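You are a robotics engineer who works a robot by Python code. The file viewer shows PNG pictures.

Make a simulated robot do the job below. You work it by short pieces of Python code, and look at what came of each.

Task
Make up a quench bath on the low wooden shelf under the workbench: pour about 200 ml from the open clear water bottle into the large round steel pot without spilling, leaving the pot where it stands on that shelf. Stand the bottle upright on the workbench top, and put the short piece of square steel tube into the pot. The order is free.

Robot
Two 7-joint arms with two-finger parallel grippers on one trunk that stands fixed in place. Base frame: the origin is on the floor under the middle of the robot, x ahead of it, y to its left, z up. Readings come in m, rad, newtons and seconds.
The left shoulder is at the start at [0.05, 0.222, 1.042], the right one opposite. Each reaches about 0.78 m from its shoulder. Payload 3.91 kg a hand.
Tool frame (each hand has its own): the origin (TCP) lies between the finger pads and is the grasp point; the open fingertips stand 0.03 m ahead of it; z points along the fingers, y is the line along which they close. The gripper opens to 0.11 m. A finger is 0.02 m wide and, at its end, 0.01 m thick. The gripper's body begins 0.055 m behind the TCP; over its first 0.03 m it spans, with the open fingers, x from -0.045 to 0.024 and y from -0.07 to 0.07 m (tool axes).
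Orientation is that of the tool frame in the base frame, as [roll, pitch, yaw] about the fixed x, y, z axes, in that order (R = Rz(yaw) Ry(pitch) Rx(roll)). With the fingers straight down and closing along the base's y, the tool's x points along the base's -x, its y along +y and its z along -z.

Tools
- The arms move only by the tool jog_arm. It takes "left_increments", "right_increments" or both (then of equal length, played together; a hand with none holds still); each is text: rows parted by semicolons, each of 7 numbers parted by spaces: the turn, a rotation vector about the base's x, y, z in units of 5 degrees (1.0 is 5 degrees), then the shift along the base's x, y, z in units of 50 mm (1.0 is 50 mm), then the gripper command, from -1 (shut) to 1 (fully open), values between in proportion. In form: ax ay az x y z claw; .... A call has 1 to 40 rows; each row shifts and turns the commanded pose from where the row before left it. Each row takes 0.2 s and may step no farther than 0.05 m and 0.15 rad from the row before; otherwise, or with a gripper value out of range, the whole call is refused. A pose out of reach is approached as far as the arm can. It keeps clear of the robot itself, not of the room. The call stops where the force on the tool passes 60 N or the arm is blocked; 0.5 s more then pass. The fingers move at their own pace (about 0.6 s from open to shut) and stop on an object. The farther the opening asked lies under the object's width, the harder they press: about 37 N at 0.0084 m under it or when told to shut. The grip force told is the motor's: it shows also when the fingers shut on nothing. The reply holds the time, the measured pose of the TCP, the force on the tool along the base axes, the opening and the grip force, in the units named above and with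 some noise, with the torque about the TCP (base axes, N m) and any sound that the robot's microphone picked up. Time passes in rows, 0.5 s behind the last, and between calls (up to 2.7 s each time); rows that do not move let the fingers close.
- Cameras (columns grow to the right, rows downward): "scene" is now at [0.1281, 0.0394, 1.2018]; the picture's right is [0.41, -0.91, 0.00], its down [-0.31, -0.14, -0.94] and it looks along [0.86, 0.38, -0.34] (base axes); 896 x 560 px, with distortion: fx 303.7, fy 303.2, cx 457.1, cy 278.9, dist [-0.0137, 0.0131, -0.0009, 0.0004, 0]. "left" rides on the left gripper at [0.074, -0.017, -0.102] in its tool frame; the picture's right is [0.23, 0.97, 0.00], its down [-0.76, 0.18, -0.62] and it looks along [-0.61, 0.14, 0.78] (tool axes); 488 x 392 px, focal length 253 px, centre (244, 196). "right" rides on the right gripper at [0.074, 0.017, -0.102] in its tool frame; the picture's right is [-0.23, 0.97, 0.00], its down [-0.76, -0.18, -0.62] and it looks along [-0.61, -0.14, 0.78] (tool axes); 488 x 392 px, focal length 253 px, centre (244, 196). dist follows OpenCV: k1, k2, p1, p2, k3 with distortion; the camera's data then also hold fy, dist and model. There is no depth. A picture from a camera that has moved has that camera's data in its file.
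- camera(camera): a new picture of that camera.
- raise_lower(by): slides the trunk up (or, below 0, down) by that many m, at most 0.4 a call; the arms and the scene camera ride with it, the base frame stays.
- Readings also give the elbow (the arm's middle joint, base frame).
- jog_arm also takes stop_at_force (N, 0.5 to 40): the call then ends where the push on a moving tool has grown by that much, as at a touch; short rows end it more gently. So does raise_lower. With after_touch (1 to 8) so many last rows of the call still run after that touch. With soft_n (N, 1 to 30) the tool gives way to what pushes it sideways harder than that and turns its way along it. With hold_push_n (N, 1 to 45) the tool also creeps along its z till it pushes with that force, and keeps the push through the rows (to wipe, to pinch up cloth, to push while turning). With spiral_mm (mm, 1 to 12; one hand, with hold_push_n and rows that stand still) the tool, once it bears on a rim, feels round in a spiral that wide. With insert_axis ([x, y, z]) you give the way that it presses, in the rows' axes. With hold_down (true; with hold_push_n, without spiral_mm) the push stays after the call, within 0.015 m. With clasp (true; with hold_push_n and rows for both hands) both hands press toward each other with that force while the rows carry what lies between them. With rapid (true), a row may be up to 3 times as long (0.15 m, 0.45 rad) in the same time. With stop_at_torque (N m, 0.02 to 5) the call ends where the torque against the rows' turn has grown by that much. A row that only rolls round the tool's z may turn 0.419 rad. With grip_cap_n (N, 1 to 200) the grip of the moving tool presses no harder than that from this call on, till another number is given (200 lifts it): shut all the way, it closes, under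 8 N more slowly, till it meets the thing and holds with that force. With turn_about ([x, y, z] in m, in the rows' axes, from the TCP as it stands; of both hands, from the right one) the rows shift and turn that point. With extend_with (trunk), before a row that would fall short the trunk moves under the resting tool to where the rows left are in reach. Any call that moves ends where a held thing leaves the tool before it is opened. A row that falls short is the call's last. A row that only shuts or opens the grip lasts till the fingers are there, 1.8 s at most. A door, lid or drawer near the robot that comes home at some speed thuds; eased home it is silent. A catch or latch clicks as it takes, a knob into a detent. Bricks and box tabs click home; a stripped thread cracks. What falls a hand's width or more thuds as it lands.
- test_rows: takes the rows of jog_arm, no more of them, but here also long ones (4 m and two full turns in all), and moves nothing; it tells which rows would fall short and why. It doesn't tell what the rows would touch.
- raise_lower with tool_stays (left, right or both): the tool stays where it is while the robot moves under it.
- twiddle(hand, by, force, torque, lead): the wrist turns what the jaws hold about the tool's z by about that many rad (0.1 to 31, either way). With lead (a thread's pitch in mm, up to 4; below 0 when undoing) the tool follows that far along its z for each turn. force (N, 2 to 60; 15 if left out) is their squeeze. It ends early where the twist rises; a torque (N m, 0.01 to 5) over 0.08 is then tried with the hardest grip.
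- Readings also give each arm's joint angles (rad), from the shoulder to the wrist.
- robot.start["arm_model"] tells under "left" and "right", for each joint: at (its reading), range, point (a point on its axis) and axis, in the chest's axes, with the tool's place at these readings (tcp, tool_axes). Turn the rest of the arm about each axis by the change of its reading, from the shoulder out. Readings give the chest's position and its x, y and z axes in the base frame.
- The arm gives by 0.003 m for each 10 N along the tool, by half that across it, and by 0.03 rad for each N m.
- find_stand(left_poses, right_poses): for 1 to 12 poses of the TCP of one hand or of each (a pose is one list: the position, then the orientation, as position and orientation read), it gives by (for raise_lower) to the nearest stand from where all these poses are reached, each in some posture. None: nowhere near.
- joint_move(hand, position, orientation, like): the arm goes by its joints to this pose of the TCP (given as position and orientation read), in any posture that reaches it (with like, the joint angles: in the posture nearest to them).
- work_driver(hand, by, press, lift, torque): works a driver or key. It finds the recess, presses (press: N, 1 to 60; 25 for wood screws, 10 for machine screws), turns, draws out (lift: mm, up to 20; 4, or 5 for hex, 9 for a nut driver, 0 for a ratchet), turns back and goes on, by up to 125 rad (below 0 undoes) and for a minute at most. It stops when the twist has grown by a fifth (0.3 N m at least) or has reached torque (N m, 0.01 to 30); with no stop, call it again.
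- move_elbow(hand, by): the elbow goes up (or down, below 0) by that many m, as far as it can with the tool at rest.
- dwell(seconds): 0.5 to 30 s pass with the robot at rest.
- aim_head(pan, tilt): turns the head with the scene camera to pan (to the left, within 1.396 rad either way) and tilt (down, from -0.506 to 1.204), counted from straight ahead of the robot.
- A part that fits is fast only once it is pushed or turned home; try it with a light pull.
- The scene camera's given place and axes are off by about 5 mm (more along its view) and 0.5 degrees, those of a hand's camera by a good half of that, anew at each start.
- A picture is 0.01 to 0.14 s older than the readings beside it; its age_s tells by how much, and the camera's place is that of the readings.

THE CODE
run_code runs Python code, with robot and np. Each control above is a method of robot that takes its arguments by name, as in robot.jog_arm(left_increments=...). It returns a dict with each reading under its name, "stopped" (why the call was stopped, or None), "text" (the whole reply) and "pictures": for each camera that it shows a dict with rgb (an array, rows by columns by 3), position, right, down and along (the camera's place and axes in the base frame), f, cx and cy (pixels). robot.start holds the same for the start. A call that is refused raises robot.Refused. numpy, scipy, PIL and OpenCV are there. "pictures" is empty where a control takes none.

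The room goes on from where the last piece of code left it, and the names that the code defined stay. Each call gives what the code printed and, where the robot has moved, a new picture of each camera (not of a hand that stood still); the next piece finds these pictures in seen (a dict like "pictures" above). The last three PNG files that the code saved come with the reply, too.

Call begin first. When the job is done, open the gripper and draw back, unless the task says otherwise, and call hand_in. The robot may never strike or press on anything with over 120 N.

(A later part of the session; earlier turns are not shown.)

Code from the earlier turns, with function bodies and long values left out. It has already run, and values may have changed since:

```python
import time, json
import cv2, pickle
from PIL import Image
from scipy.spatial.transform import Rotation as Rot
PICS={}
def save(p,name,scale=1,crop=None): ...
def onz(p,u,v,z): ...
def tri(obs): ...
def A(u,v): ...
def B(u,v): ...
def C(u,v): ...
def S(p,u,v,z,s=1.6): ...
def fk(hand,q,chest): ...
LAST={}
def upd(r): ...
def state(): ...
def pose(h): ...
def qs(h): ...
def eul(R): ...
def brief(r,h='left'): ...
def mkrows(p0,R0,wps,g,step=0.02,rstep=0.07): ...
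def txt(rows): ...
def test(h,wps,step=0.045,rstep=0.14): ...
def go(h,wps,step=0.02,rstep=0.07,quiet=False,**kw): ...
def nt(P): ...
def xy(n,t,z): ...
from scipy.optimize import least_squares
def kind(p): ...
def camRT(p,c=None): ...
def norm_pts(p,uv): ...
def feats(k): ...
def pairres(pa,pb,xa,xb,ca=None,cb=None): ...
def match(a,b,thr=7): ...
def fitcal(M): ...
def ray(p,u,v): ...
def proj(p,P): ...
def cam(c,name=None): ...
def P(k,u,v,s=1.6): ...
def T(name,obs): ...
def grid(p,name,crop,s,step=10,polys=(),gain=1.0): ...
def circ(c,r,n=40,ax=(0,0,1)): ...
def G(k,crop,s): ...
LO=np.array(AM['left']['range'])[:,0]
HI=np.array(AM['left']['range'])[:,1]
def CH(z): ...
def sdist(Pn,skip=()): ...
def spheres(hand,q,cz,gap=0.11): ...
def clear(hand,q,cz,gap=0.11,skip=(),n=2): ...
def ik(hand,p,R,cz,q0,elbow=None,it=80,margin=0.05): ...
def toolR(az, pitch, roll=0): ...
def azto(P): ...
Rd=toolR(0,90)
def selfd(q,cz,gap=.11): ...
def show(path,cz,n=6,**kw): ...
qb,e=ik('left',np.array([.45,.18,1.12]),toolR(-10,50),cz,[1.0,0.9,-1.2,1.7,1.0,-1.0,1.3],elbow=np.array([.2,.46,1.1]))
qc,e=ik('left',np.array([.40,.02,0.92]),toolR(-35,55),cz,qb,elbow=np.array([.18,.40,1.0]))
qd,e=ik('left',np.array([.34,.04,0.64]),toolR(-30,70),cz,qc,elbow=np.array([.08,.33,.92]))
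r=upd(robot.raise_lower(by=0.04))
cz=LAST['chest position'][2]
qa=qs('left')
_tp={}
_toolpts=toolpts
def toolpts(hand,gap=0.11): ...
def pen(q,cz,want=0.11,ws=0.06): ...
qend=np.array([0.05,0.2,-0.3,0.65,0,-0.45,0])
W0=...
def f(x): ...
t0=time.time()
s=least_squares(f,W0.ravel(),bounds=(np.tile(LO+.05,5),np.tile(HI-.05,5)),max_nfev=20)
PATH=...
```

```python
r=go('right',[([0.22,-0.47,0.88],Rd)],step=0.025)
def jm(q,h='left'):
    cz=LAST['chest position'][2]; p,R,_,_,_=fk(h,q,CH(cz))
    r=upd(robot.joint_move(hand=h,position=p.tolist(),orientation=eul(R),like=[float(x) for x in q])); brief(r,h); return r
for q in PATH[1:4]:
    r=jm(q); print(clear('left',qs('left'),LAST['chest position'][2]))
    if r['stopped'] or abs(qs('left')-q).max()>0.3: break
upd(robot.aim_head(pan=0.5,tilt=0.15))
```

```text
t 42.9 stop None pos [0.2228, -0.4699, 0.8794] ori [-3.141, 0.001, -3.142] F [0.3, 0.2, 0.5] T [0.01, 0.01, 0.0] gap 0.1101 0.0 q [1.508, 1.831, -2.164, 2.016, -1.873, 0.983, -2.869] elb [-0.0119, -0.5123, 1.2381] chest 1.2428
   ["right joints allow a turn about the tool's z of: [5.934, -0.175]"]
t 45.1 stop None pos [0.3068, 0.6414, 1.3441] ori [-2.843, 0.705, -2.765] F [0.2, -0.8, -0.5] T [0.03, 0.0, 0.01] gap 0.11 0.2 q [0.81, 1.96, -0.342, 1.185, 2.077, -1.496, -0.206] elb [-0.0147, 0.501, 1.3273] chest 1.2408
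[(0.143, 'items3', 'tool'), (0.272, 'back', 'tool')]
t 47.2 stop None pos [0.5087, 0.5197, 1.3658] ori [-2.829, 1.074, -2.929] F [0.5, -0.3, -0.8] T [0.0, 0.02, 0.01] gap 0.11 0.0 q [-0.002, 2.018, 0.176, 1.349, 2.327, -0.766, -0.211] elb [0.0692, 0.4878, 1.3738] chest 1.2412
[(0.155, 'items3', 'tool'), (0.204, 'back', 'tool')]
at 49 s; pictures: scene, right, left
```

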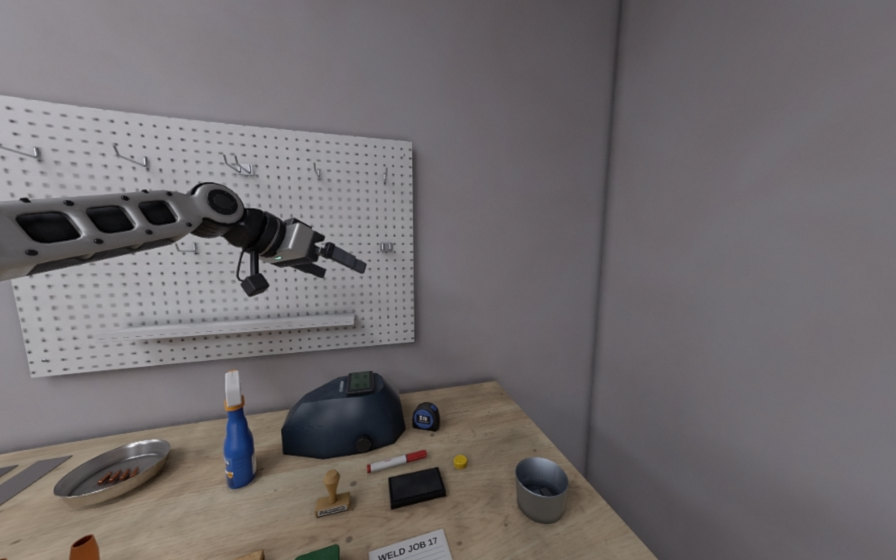

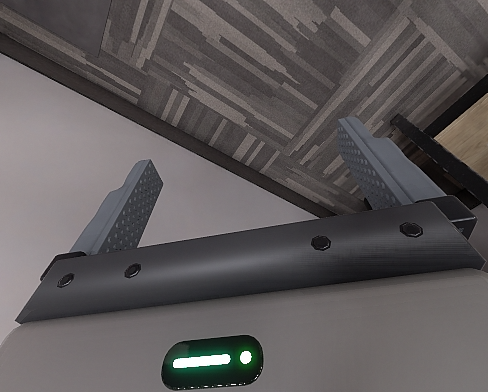

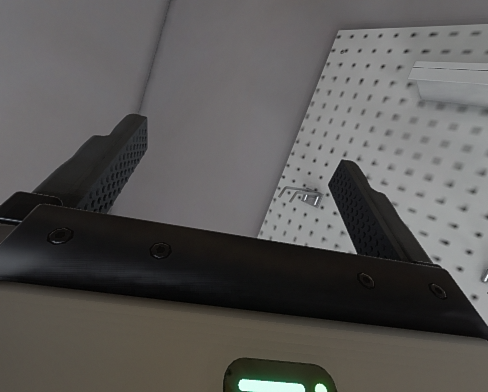

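```python
p=cam('scene','arm1')
def overlay(p,name,crop,s,gap=.11):
    im=grid(p,None,crop,s,step=0,gain=1.4); Pp,rr,nm=spheres('left',qs('left'),LAST['chest position'][2],gap)
    R,t=camRT(p); uv=(proj(p,Pp)-crop[:2]+.5)*s-.5
    for (u,v),P_,r_ in zip(uv,Pp,rr):
        d=(P_-t)@R[:,2]
        if d>0.1 and abs(u)<4000 and abs(v)<4000: cv2.circle(im,(int(u),int(v)),max(1,int(r_/d*p['f']*s)),(255,0,0),1)
    Image.fromarray(im).save(name+'.png')
overlay(p,'a',(0,130,420,330),3)
r=jm(PATH[3]); print(clear('left',qs('left'),LAST['chest position'][2]))
p=cam('scene','arm2'); overlay(p,'b',(0,0,896,560),1.6)
```

```text
t 52.8 stop None pos [0.6379, 0.1153, 1.268] ori [2.918, 1.092, 2.359] F [-0.3, 0.3, 0.4] T [0.0, 0.01, -0.02] gap 0.11 0.1 q [1.792, 0.688, -1.529, 1.497, 1.323, -0.719, 0.337] elb [0.2894, 0.3978, 1.2956] chest 1.2411
[(0.135, 'items3', 'upper'), (0.259, 'items', 'upper')]
at 53 s; pictures: scene, left, a.png, b.png
```

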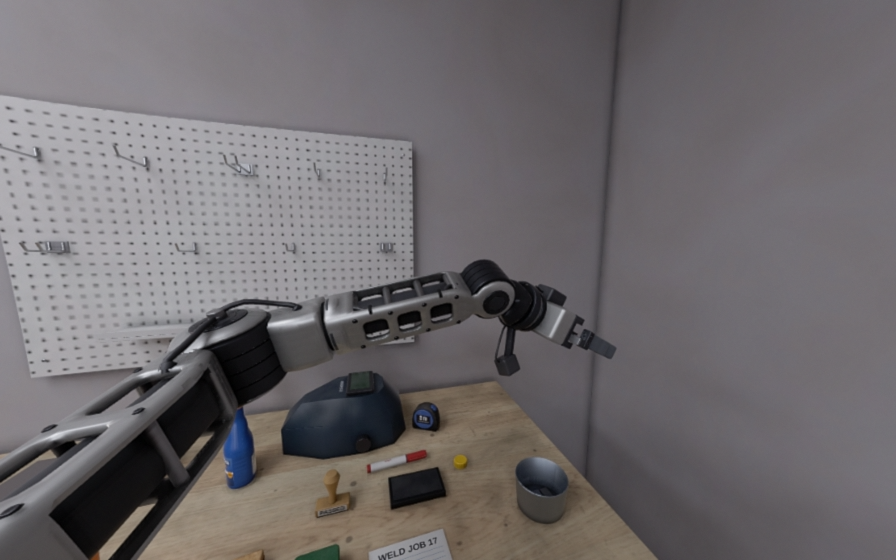

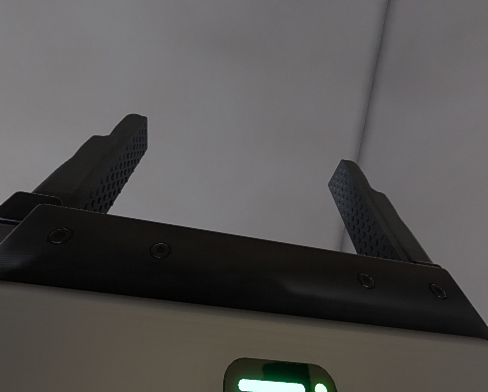

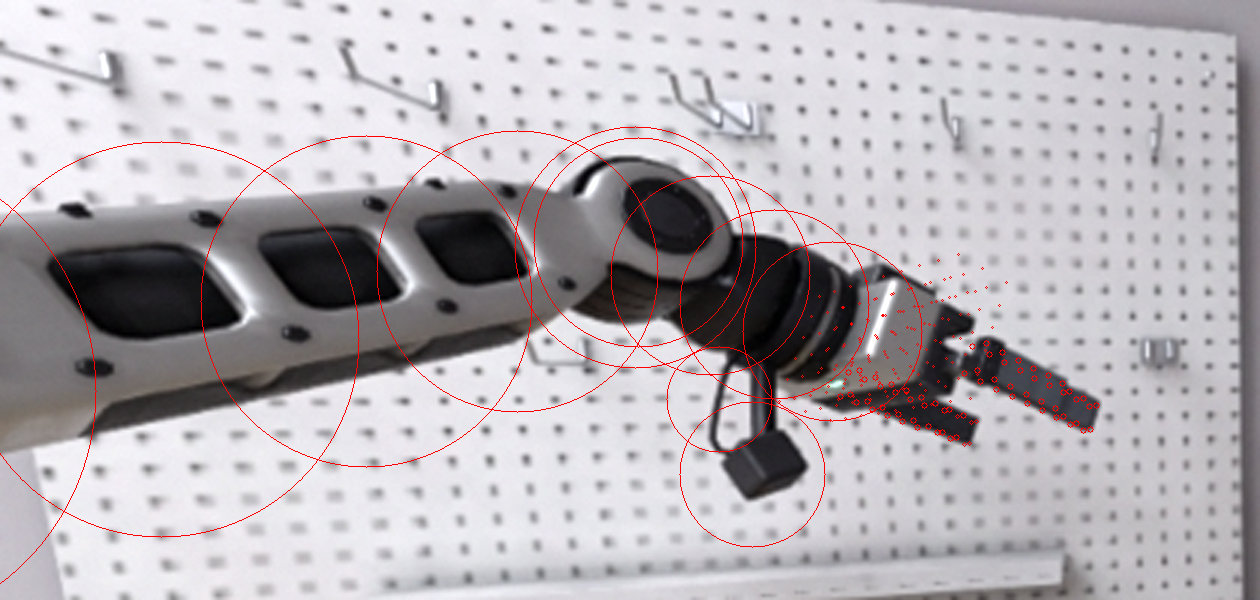

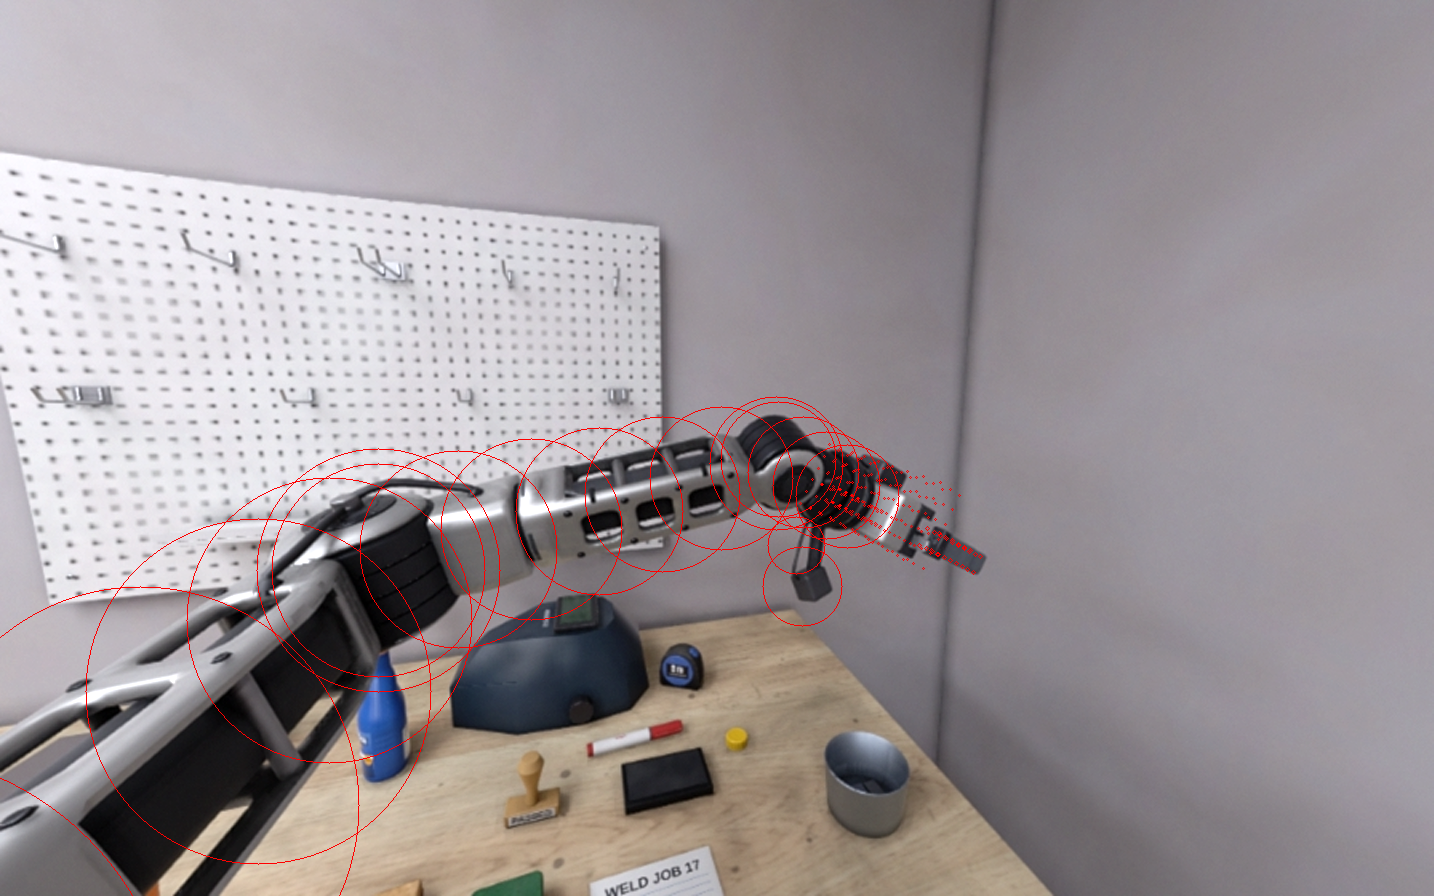

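```python
def chk(**kw): 
    c=clear('left',qs('left'),LAST['chest position'][2],LAST['left_finger_gap'],**kw); print('   clear',c); return c[0][0]
wps=[([0.52,-0.10,1.08],toolR(-45,40)),([0.45,-0.08,0.9],toolR(-45,50)),([0.42,-0.02,0.72],toolR(-40,60)),([0.36,0.08,0.60],toolR(-25,70))]
print(test('left',wps)['text'])
r=go('left',wps[:1]); chk()
```

```text
every row is in reach
t 56.3 stop None pos [0.5188, -0.1007, 1.0798] ori [3.135, 0.868, 2.353] F [-0.4, -0.2, -0.5] T [0.03, 0.0, -0.02] gap 0.11 0.1 q [1.541, 0.257, -1.662, 1.635, 0.899, -0.812, 0.881] elb [0.3432, 0.2775, 1.2297] chest 1.2409
   ["left joints allow a turn about the tool's z of: [5.585, -3.142]"]
   clear [(0.141, 'items3', 'upper'), (0.169, 'top', 'tool')]
at 56 s; pictures: scene, left
```

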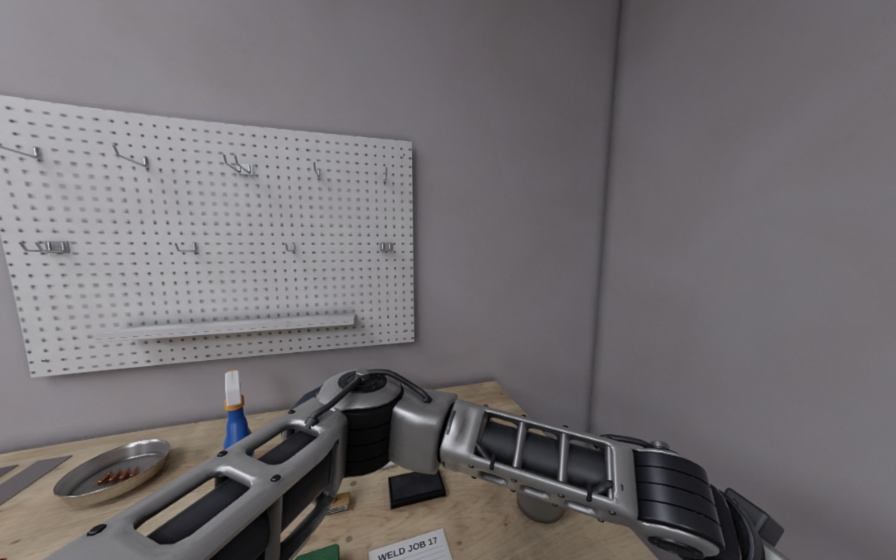

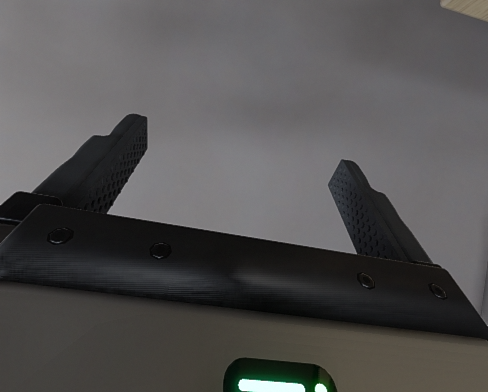

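```python
from scipy.spatial.transform import Slerp
def interp(p0,R0,p1,R1,s): return p0+(np.array(p1)-p0)*s, Rot.from_rotvec(Rot.from_matrix(R1@R0.T).as_rotvec()*s).as_matrix()@R0
def gg(wps,chunk=0.06,minc=0.025,skip=(),step=0.02,rstep=0.07,**kw):
    for p1,R1 in wps:
        p0,R0=pose('left'); d=max(np.linalg.norm(np.array(p1)-p0)/chunk,Rot.from_matrix(R1@R0.T).magnitude()/(chunk*6)); n=max(1,int(np.ceil(d)))
        for i in range(n):
            p,R=interp(p0,R0,p1,R1,(i+1)/n); cz=LAST['chest position'][2]
            q,e=ik('left',p,R,cz,qs('left'),margin=0); c=clear('left',q,cz,LAST['left_finger_gap'],skip=skip)
            if c[0][0]<minc: print('HALT predicted',c,q,e); return False
            r=go('left',[(p,R)],step=step,rstep=rstep,quiet=True,**kw)
            c=clear('left',qs('left'),LAST['chest position'][2],LAST['left_finger_gap'],skip=skip); err=np.linalg.norm(pose('left')[0]-p)
            print(np.round(nt(pose('left')[0]),3),np.round(qs('left'),2),'el',np.round(nt(LAST['left_elbow']),2),c,round(err,4),LAST['chest position'][2])
            if r['stopped'] or err>0.01: brief(r); return False
    brief(r); return True
upd(robot.aim_head(pan=0.3,tilt=0.8))
gg(wps[1:])
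```

```text
[ 0.288 -0.424  1.035] [ 1.49  0.26 -1.71  1.66  0.83 -0.81  0.94] el [ 0.44 -0.04  1.21] [(0.135, 'items3', 'upper'), (0.135, 'top', 'tool')] 0.0017 1.2372
[ 0.279 -0.406  0.99 ] [ 1.4   0.27 -1.74  1.69  0.72 -0.82  0.99] el [ 0.44 -0.04  1.18] [(0.111, 'top', 'tool'), (0.132, 'items3', 'upper')] 0.0004 1.2372
[ 0.271 -0.39   0.945] [ 1.33  0.26 -1.8   1.68  0.66 -0.82  1.02] el [ 0.43 -0.04  1.17] [(0.102, 'top', 'tool'), (0.136, 'items3', 'upper')] 0.001 1.2396
[ 0.261 -0.374  0.9  ] [ 1.24  0.25 -1.84  1.65  0.57 -0.8   1.06] el [ 0.43 -0.04  1.14] [(0.104, 'top', 'tool'), (0.119, 'items', 'upper')] 0.001 1.2429
[ 0.266 -0.36   0.853] [ 1.15  0.24 -1.87  1.57  0.53 -0.77  1.05] el [ 0.42 -0.03  1.12] [(0.098, 'items', 'upper'), (0.101, 'top', 'tool')] 0.0025 1.2426
[ 0.271 -0.342  0.811] [ 1.08  0.25 -1.9   1.51  0.48 -0.74  1.08] el [ 0.41 -0.02  1.1 ] [(0.082, 'items', 'upper'), (0.094, 'top', 'tool')] 0.0017 1.2405
[ 0.276 -0.326  0.765] [ 1.    0.23 -1.93  1.4   0.45 -0.68  1.09] el [ 0.4  -0.01  1.08] [(0.068, 'items', 'upper'), (0.078, 'top', 'fore')] 0.0013 1.2394
[ 0.284 -0.311  0.722] [ 0.94  0.2  -1.95  1.26  0.47 -0.62  1.05] el [ 0.39 -0.01  1.06] [(0.062, 'items', 'upper'), (0.063, 'top', 'fore')] 0.002 1.2394
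[ 0.293 -0.273  0.679] [ 0.84  0.22 -1.96  1.2   0.4  -0.61  1.14] el [0.38 0.   1.04] [(0.053, 'top', 'fore'), (0.055, 'items', 'upper')] 0.0018 1.2412
[ 0.304 -0.236  0.642] [ 0.76  0.25 -1.94  1.11  0.4  -0.58  1.17] el [0.37 0.02 1.02] [(0.043, 'top', 'fore'), (0.052, 'items', 'upper')] 0.0029 1.2412
[ 0.311 -0.198  0.599] [ 0.67  0.22 -1.94  0.95  0.39 -0.51  1.22] el [0.35 0.03 1.01] [(0.044, 'top', 'fore'), (0.06, 'items', 'upper')] 0.0011 1.2409
t 69.0 stop None pos [0.3594, 0.0799, 0.5991] ori [-3.139, 0.348, 2.705] F [-0.1, -0.9, 0.0] T [-0.05, -0.04, 0.01] gap 0.11 0.0 q [0.667, 0.222, -1.944, 0.951, 0.393, -0.513, 1.215] elb [0.2266, 0.27, 1.0054] chest 1.2409
   ["left joints allow a turn about the tool's z of: [4.887, -2.967]"]
at 69 s; pictures: scene, left
```

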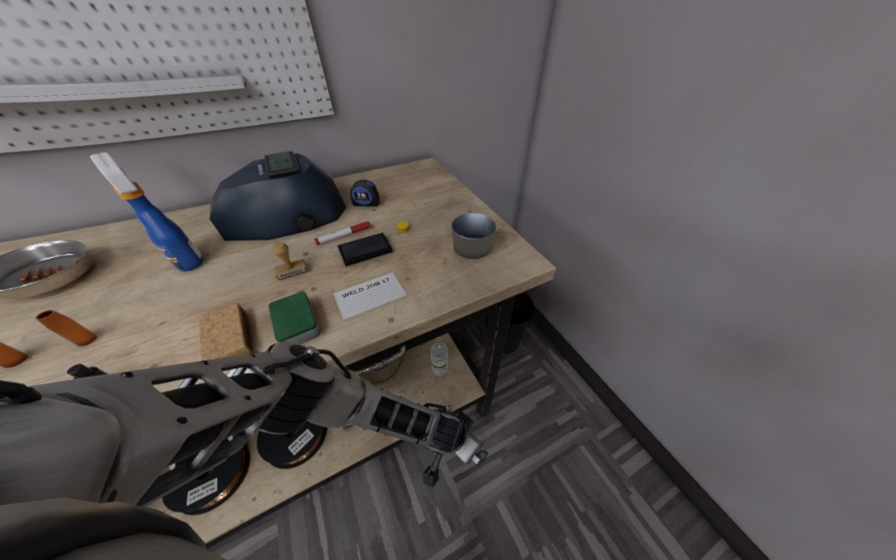

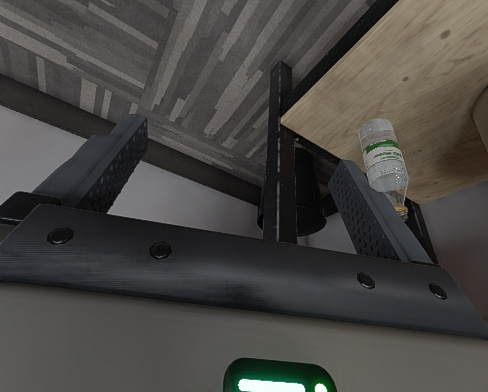

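```python
r=upd(robot.move_elbow(hand='left',by=-0.045)); brief(r); chk()
q=qs('left')
for z in np.arange(1.24,0.95,-0.04): print(round(z,2),clear('left',q,z),clear('right',qs('right'),z,n=1))
```

```text
t 70.5 stop None pos [0.3591, 0.08, 0.5992] ori [-3.14, 0.347, 2.701] F [-0.1, -0.3, -0.2] T [-0.03, 0.03, -0.01] gap 0.11 0.1 q [0.332, 0.223, -1.206, 0.951, 0.248, -0.625, 0.613] elb [0.1494, 0.2684, 0.9657] chest 1.2411
   clear [(0.071, 'top', 'upper'), (0.099, 'handle', 'fore')]
1.24 [(0.071, 'top', 'upper'), (0.099, 'handle', 'fore')] [(0.311, 'wall', 'tool')]
1.2 [(0.059, 'top', 'upper'), (0.094, 'handle', 'fore')] [(0.311, 'wall', 'tool')]
1.16 [(0.057, 'top', 'upper'), (0.089, 'handle', 'fore')] [(0.311, 'wall', 'tool')]
1.12 [(0.059, 'top', 'upper'), (0.089, 'handle', 'fore')] [(0.311, 'wall', 'tool')]
1.08 [(0.069, 'top', 'upper'), (0.089, 'handle', 'upper')] [(0.311, 'wall', 'tool')]
1.04 [(0.084, 'top', 'upper'), (0.091, 'handle', 'upper')] [(0.311, 'wall', 'tool')]
1.0 [(0.099, 'top', 'upper'), (0.1, 'handle', 'upper')] [(0.311, 'wall', 'tool')]
0.96 [(0.113, 'top', 'upper'), (0.115, 'shelf', 'tool')] [(0.311, 'wall', 'tool')]
at 71 s; pictures: scene
```

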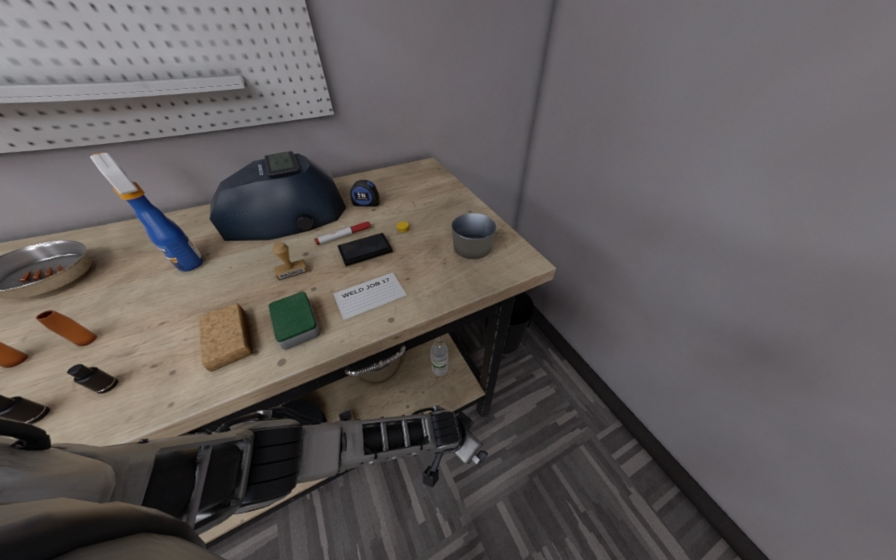

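```python
T('knee?',[P('s5',654,727),P('l3',700,708)])
r=upd(robot.raise_lower(by=-0.19)); brief(r); chk()
print(test('left',[(xy(.40,-.1,.42),toolR(10,60)),(xy(.50,.02,.44),toolR(35,55))])['text'])
```

```text
knee? [0.1799 0.1185 0.6136] nt [ 0.211  -0.0434  0.6136] [0.0014 0.0014]
t 73.4 stop None pos [0.3597, 0.0784, 0.4098] ori [-3.139, 0.35, 2.7] F [0.1, 0.0, -0.3] T [-0.02, -0.01, -0.01] gap 0.11 0.1 q [0.321, 0.211, -1.18, 0.937, 0.239, -0.62, 0.592] elb [0.1493, 0.2654, 0.7757] chest 1.0529
   clear [(0.084, 'top', 'upper'), (0.093, 'handle', 'upper')]
every row is in reach
at 73 s; pictures: scene, right, left
```

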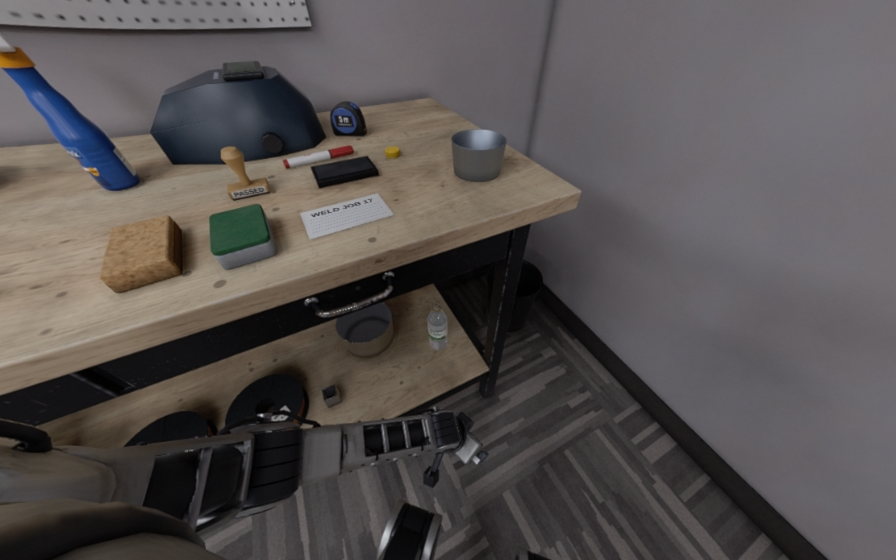

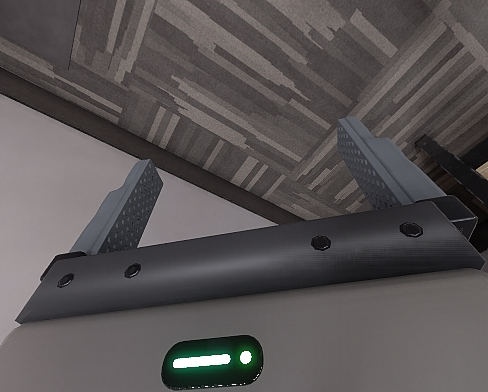

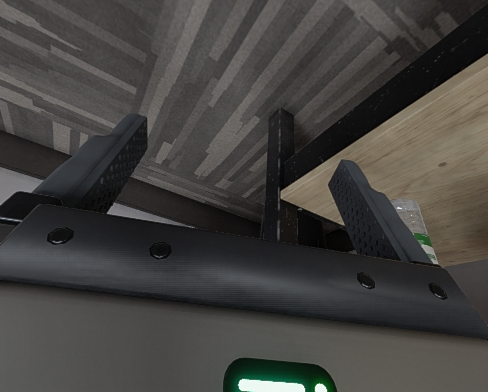

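```python
ok=gg([(xy(.40,-.14,.46),toolR(0,55))])
if ok:
    r=upd(robot.raise_lower(by=-0.08)); brief(r); chk()
    ok=gg([(xy(.50,-.07,.50),toolR(15,42))])
if ok:
    r=upd(robot.raise_lower(by=-0.10)); brief(r); chk()
    ok=gg([(xy(.56,-.02,.53),toolR(25,35))])
```

```text
[ 0.357 -0.169  0.434] [ 0.19  0.34 -1.01  1.15 -0.03 -0.63  0.87] el [0.3  0.14 0.77] [(0.082, 'top', 'upper'), (0.107, 'handle', 'fore')] 0.002 1.0528
[ 0.398 -0.139  0.462] [ 0.06  0.43 -0.85  1.32 -0.26 -0.67  1.12] el [0.29 0.18 0.77] [(0.086, 'top', 'upper'), (0.113, 'handle', 'fore')] 0.0029 1.0516
t 75.9 stop None pos [0.3798, 0.1829, 0.4618] ori [3.136, 0.608, 3.14] F [0.5, -0.4, 0.0] T [0.0, 0.02, 0.04] gap 0.11 0.0 q [0.063, 0.426, -0.85, 1.316, -0.258, -0.674, 1.119] elb [0.0786, 0.3298, 0.7749] chest 1.0516
   ["left joints allow a turn about the tool's z of: [5.411, -1.047]"]
t 77.1 stop None pos [0.3792, 0.1841, 0.4053] ori [3.134, 0.607, 3.137] F [-0.4, 0.2, 0.0] T [0.01, 0.02, 0.04] gap 0.11 0.0 q [0.059, 0.424, -0.846, 1.318, -0.258, -0.675, 1.114] elb [0.0817, 0.3335, 0.7158] chest 0.9939
   ["left hand out of reach, approached as far as the arm can: row 1 (row 1: the arm would meet the robot's body; short by 0.023 m and 0.0 rad)"]
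   clear [(0.106, 'top', 'upper'), (0.117, 'drawer', 'upper')]
[ 0.431 -0.116  0.437] [-0.01  0.51 -0.75  1.46 -0.32 -0.71  1.18] el [0.29 0.21 0.73] [(0.102, 'top', 'upper'), (0.113, 'drawer', 'upper')] 0.0012 0.9939
[ 0.466 -0.093  0.467] [-0.06  0.59 -0.67  1.56 -0.37 -0.73  1.27] el [0.3  0.23 0.74] [(0.094, 'top', 'upper'), (0.105, 'drawer', 'upper')] 0.0013 0.9934
[ 0.499 -0.067  0.5  ] [-0.13  0.65 -0.57  1.65 -0.39 -0.76  1.33] el [0.31 0.25 0.75] [(0.087, 'top', 'upper'), (0.092, 'drawer', 'fore')] 0.0031 0.9935
t 80.2 stop None pos [0.4001, 0.3051, 0.5002] ori [-3.138, 0.837, -2.875] F [1.0, -0.2, 0.3] T [0.01, 0.01, 0.03] gap 0.11 0.0 q [-0.126, 0.651, -0.569, 1.649, -0.394, -0.756, 1.333] elb [0.0372, 0.3964, 0.7508] chest 0.9935
   ["left joints allow a turn about the tool's z of: [5.585, -2.269]"]
t 82.0 stop None pos [0.4008, 0.3051, 0.4] ori [-3.139, 0.837, -2.876] F [1.0, -0.1, -0.6] T [0.01, 0.0, -0.02] gap 0.11 0.1 q [-0.12, 0.651, -0.579, 1.642, -0.401, -0.756, 1.344] elb [0.0367, 0.3948, 0.6482] chest 0.8945
   clear [(0.119, 'tube', 'tool'), (0.121, 'shelf', 'tool')]
[ 0.52  -0.052  0.443] [-0.17  0.73 -0.5   1.78 -0.36 -0.85  1.34] el [0.31 0.27 0.67] [(0.108, 'drawer', 'upper'), (0.12, 'top', 'upper')] 0.0005 0.8945
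[ 0.54  -0.036  0.487] [-0.2   0.82 -0.43  1.91 -0.31 -0.92  1.36] el [0.33 0.29 0.68] [(0.09, 'drawer', 'upper'), (0.108, 'top', 'upper')] 0.0007 0.8937
[ 0.559 -0.02   0.529] [-0.24  0.9  -0.34  2.   -0.24 -0.99  1.38] el [0.33 0.3  0.7 ] [(0.068, 'drawer', 'fore'), (0.096, 'top', 'upper')] 0.0016 0.8937
t 85.0 stop None pos [0.4094, 0.3814, 0.5287] ori [-3.137, 0.957, -2.701] F [0.3, 0.4, -0.2] T [-0.01, -0.01, 0.0] gap 0.11 0.0 q [-0.243, 0.902, -0.335, 2.005, -0.244, -0.993, 1.375] elb [0.0222, 0.451, 0.7034] chest 0.8937
   ["left joints allow a turn about the tool's z of: [5.061, -2.269]"]
at 85 s; pictures: scene, right, left
```

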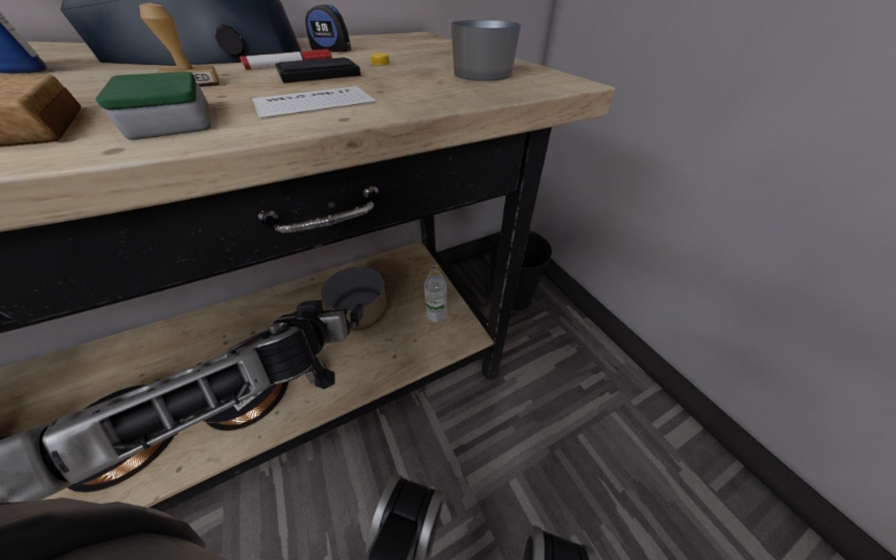

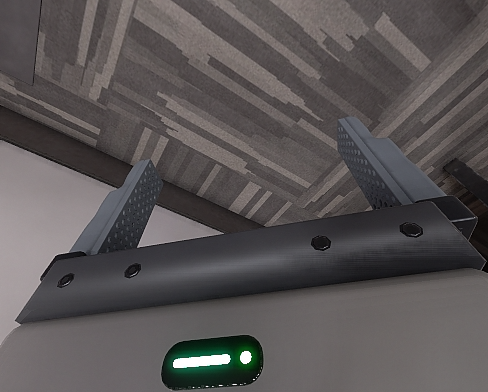

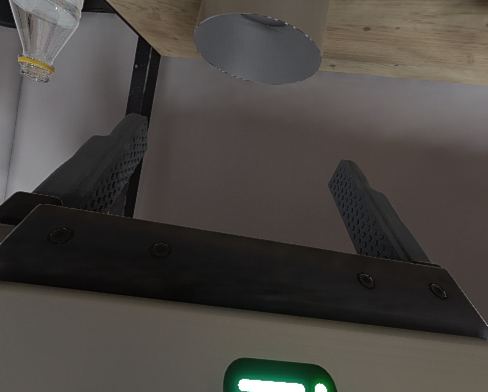

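```python
PICS['L1']=dict(seen['left'],kind='left')
print(LAST['trunk travel left (down, up)'])
r=upd(robot.raise_lower(by=-0.137)); brief(r); chk(); print(LAST['trunk travel left (down, up)'])
cam('left','L2')
gg([(xy(.58,.0,.44),toolR(35,65))])
cam('left','L3')
upd(robot.aim_head(pan=0.5,tilt=0.75)); p=cam('scene','b1')
save(p,'a',1.6); save(PICS['L3'],'b',2.5)
```

```text
[-0.135, 0.347]
t 87.2 stop None pos [0.4091, 0.3808, 0.3944] ori [-3.138, 0.961, -2.7] F [0.2, 0.0, 0.1] T [0.0, -0.03, 0.0] gap 0.11 0.1 q [-0.234, 0.913, -0.353, 2.005, -0.248, -0.998, 1.393] elb [0.0263, 0.4536, 0.5739] chest 0.7584
   clear [(0.069, 'tube', 'tool'), (0.117, 'shelf', 'tool')]
[0.0, 0.482]
[ 0.571 -0.01   0.417] [-0.1   1.03 -0.3   2.04  0.26 -1.18  1.23] el [0.37 0.3  0.6 ] [(0.085, 'tube', 'tool'), (0.104, 'drawer', 'upper')] 0.0017 0.7583
[0.579 0.    0.44 ] [ 0.07  1.06 -0.26  1.97  0.64 -1.42  1.11] el [0.4  0.28 0.61] [(0.073, 'drawer', 'fore'), (0.107, 'tube', 'tool')] 0.0012 0.7583
t 89.7 stop None pos [0.4091, 0.4095, 0.4402] ori [3.139, 0.439, -2.525] F [-0.8, 0.3, -0.4] T [0.02, -0.04, 0.02] gap 0.11 0.1 q [0.07, 1.056, -0.262, 1.967, 0.639, -1.417, 1.108] elb [0.0821, 0.4814, 0.6097] chest 0.7583
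   ["left joints allow a turn about the tool's z of: [4.363, -2.443]"]
at 91 s; pictures: scene, right, left, a.png, b.png
```

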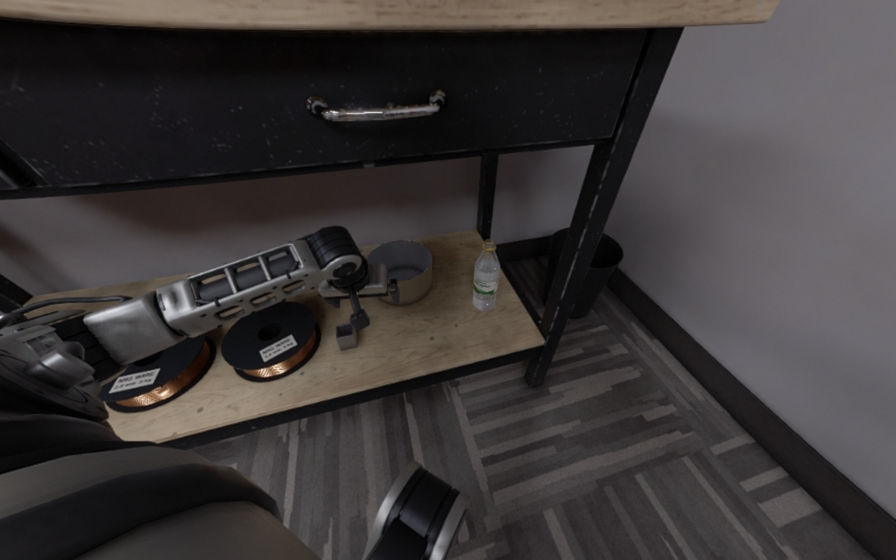

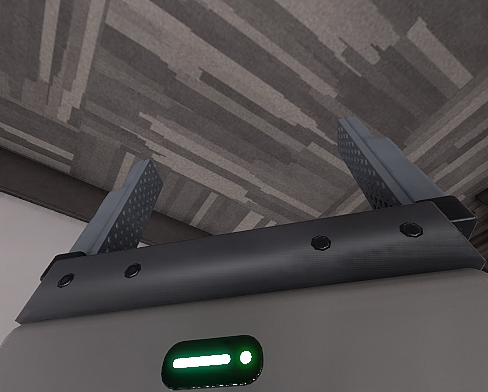

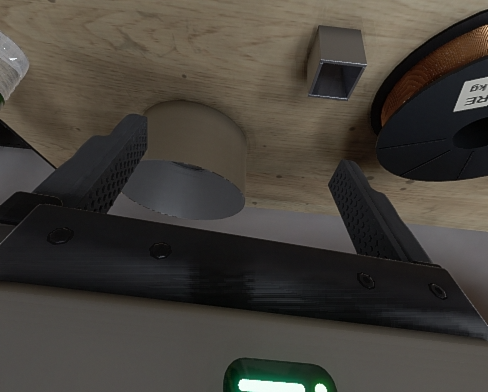

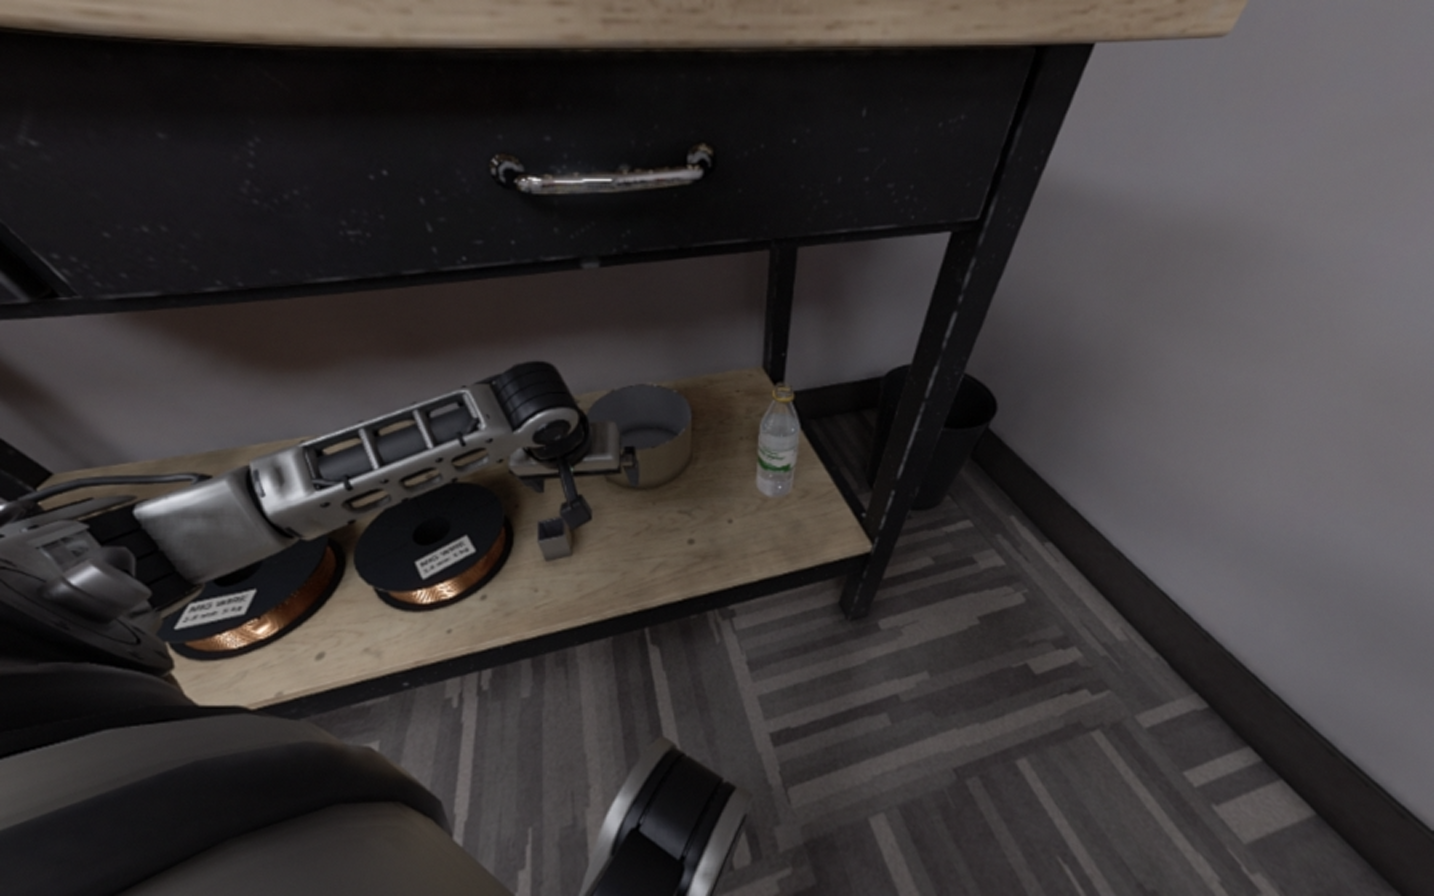

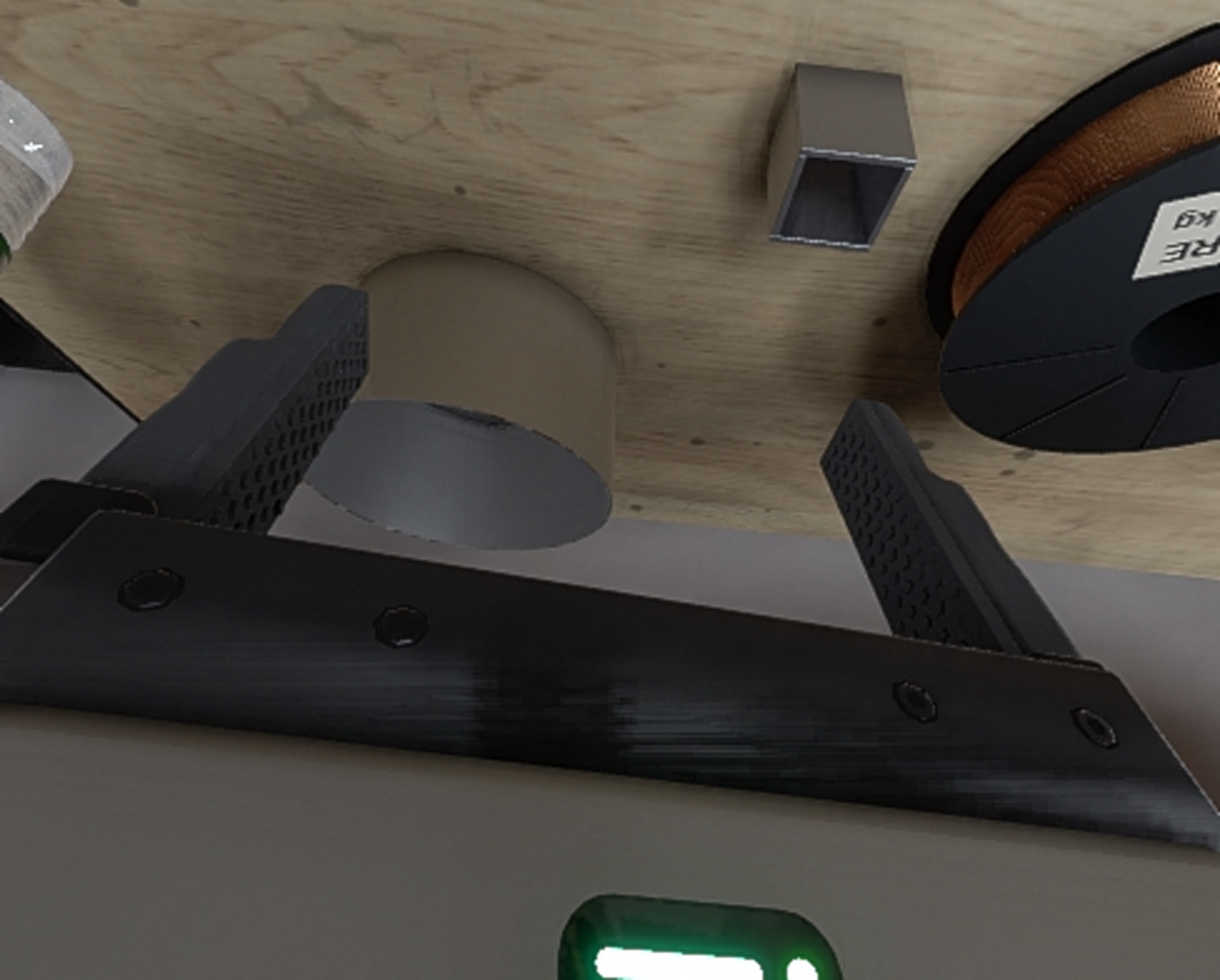

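```python
r=upd(robot.move_elbow(hand='left',by=-0.09)); brief(r); chk()
gg([(xy(.70,-.05,.45),toolR(30,70))],chunk=.07); cam('left','L4')
gg([(xy(.60,-.12,.43),toolR(10,60))],chunk=.07); cam('left','L5')
gg([(xy(.61,.07,.40),toolR(45,62))],chunk=.07); cam('left','L6')
for i in range(4):
    r=upd(robot.dwell(seconds=10)); print(r['left_force'],r['left_torque'],r['right_force'])
print(r['text'])
save(PICS['L4'],'a',2.5);save(PICS['L5'],'b',2.5);save(PICS['L6'],'c',2.5)
```

```text
t 91.9 stop None pos [0.409, 0.4097, 0.439] ori [3.14, 0.439, -2.525] F [-1.0, 0.8, -0.1] T [0.0, -0.03, 0.02] gap 0.11 0.1 q [0.009, 0.672, 0.063, 1.97, 0.405, -1.616, 0.763] elb [0.072, 0.4079, 0.524] chest 0.7585
   clear [(0.074, 'drawer', 'fore'), (0.108, 'tube', 'tool')]
[ 0.639 -0.024  0.447] [ 0.28  0.68 -0.04  1.68  0.47 -1.59  0.62] el [0.38 0.19 0.54] [(0.065, 'drawer', 'fore'), (0.099, 'pot', 'tool')] 0.0021 0.7586
[ 0.7   -0.052  0.448] [ 0.56  0.64 -0.13  1.31  0.48 -1.53  0.45] el [0.42 0.15 0.56] [(0.059, 'drawer', 'fore'), (0.076, 'pot', 'tool')] 0.0026 0.7586
t 94.3 stop None pos [0.5318, 0.4581, 0.4485] ori [-3.139, 0.348, -2.613] F [1.0, -0.6, 0.7] T [0.02, 0.02, 0.0] gap 0.11 0.1 q [0.564, 0.641, -0.133, 1.306, 0.482, -1.531, 0.454] elb [0.195, 0.4022, 0.5641] chest 0.7586
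   ["left joints allow a turn about the tool's z of: [3.84, -3.491]"]
[ 0.649 -0.086  0.442] [ 0.41  0.62 -0.15  1.55  0.48 -1.48  0.44] el [0.39 0.16 0.55] [(0.073, 'drawer', 'fore'), (0.076, 'pot', 'tool')] 0.0026 0.7586
[ 0.603 -0.117  0.428] [ 0.3   0.59 -0.21  1.7   0.44 -1.39  0.42] el [0.37 0.17 0.53] [(0.081, 'pot', 'tool'), (0.093, 'drawer', 'fore')] 0.0049 0.7586
t 96.7 stop None pos [0.5094, 0.3439, 0.428] ori [3.136, 0.516, -2.966] F [0.1, -0.2, -0.1] T [0.05, -0.02, 0.0] gap 0.11 0.0 q [0.304, 0.593, -0.206, 1.703, 0.44, -1.393, 0.419] elb [0.1417, 0.3835, 0.5278] chest 0.7586
   ["left joints allow a turn about the tool's z of: [4.014, -1.745]"]
[ 0.604 -0.059  0.42 ] [ 0.14  0.64 -0.08  1.8   0.4  -1.41  0.57] el [0.35 0.21 0.52] [(0.097, 'pot', 'tool'), (0.1, 'drawer', 'fore')] 0.0047 0.7586
[0.607 0.01  0.409] [-0.03  0.66  0.07  1.85  0.36 -1.41  0.69] el [0.33 0.24 0.52] [(0.077, 'tube', 'tool'), (0.095, 'spool', 'tool')] 0.0027 0.7586
[0.609 0.072 0.401] [-0.16  0.66  0.22  1.86  0.35 -1.42  0.78] el [0.31 0.26 0.52] [(0.059, 'spool', 'tool'), (0.073, 'tube', 'tool')] 0.0023 0.7586
t 100.5 stop None pos [0.3798, 0.4813, 0.4009] ori [-3.137, 0.489, -2.357] F [-0.4, -0.1, -0.6] T [0.01, 0.01, 0.02] gap 0.11 0.0 q [-0.157, 0.658, 0.22, 1.857, 0.349, -1.421, 0.78] elb [0.0336, 0.4074, 0.5239] chest 0.7586
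   ["left joints allow a turn about the tool's z of: [4.538, -0.873]"]
[-0.5, 0.0, -0.4] [-0.04, 0.05, 0.02] [-0.4, 0.3, 0.1]
[-0.5, 0.0, -0.1] [-0.02, -0.05, 0.0] [0.8, 0.2, 0.2]
[-0.1, -0.4, -0.3] [-0.01, 0.01, 0.02] [-0.9, -0.3, -0.6]
[0.6, -0.4, 0.5] [-0.02, 0.0, 0.01] [0.4, 1.0, 0.0]
t: 140.5
left_position: [0.3801, 0.4811, 0.401]
left_orientation: [-3.14, 0.489, -2.361]
left_force: [0.6, -0.4, 0.5]
left_mean force: [-0.04, -0.06, -0.01]
left_torque: [-0.02, 0.0, 0.01]
left_finger_gap: 0.11
left_gripper_force: 0.0
left_joint angles: [-0.155, 0.658, 0.218, 1.857, 0.347, -1.422, 0.78]
left_elbow: [0.0336, 0.4074, 0.5239]
right_position: [0.221, -0.4688, 0.3988]
right_orientation: [-3.141, 0.001, -3.142]
right_force: [0.4, 1.0, 0.0]
right_mean force: [-0.01, 0.04, -0.04]
right_torque: [-0.03, 0.01, -0.01]
right_finger_gap: 0.1101
right_gripper_force: 0.0
right_joint angles: [1.47, 1.833, -2.122, 2.025, -1.866, 0.983, -2.868]
right_elbow: [-0.0109, -0.5135, 0.7513]
trunk travel left (down, up): [0.0, 0.482]
chest position: [-0.0001, 0.0013, 0.7586]
chest axes: [[1.0, 0.0, 0.0], [0.0, 1.0, 0.0], [0.0, 0.0, 1.0]]
head pan, tilt: [0.501, 0.75]
at 141 s; pictures: scene, left, a.png, b.png, c.png
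```

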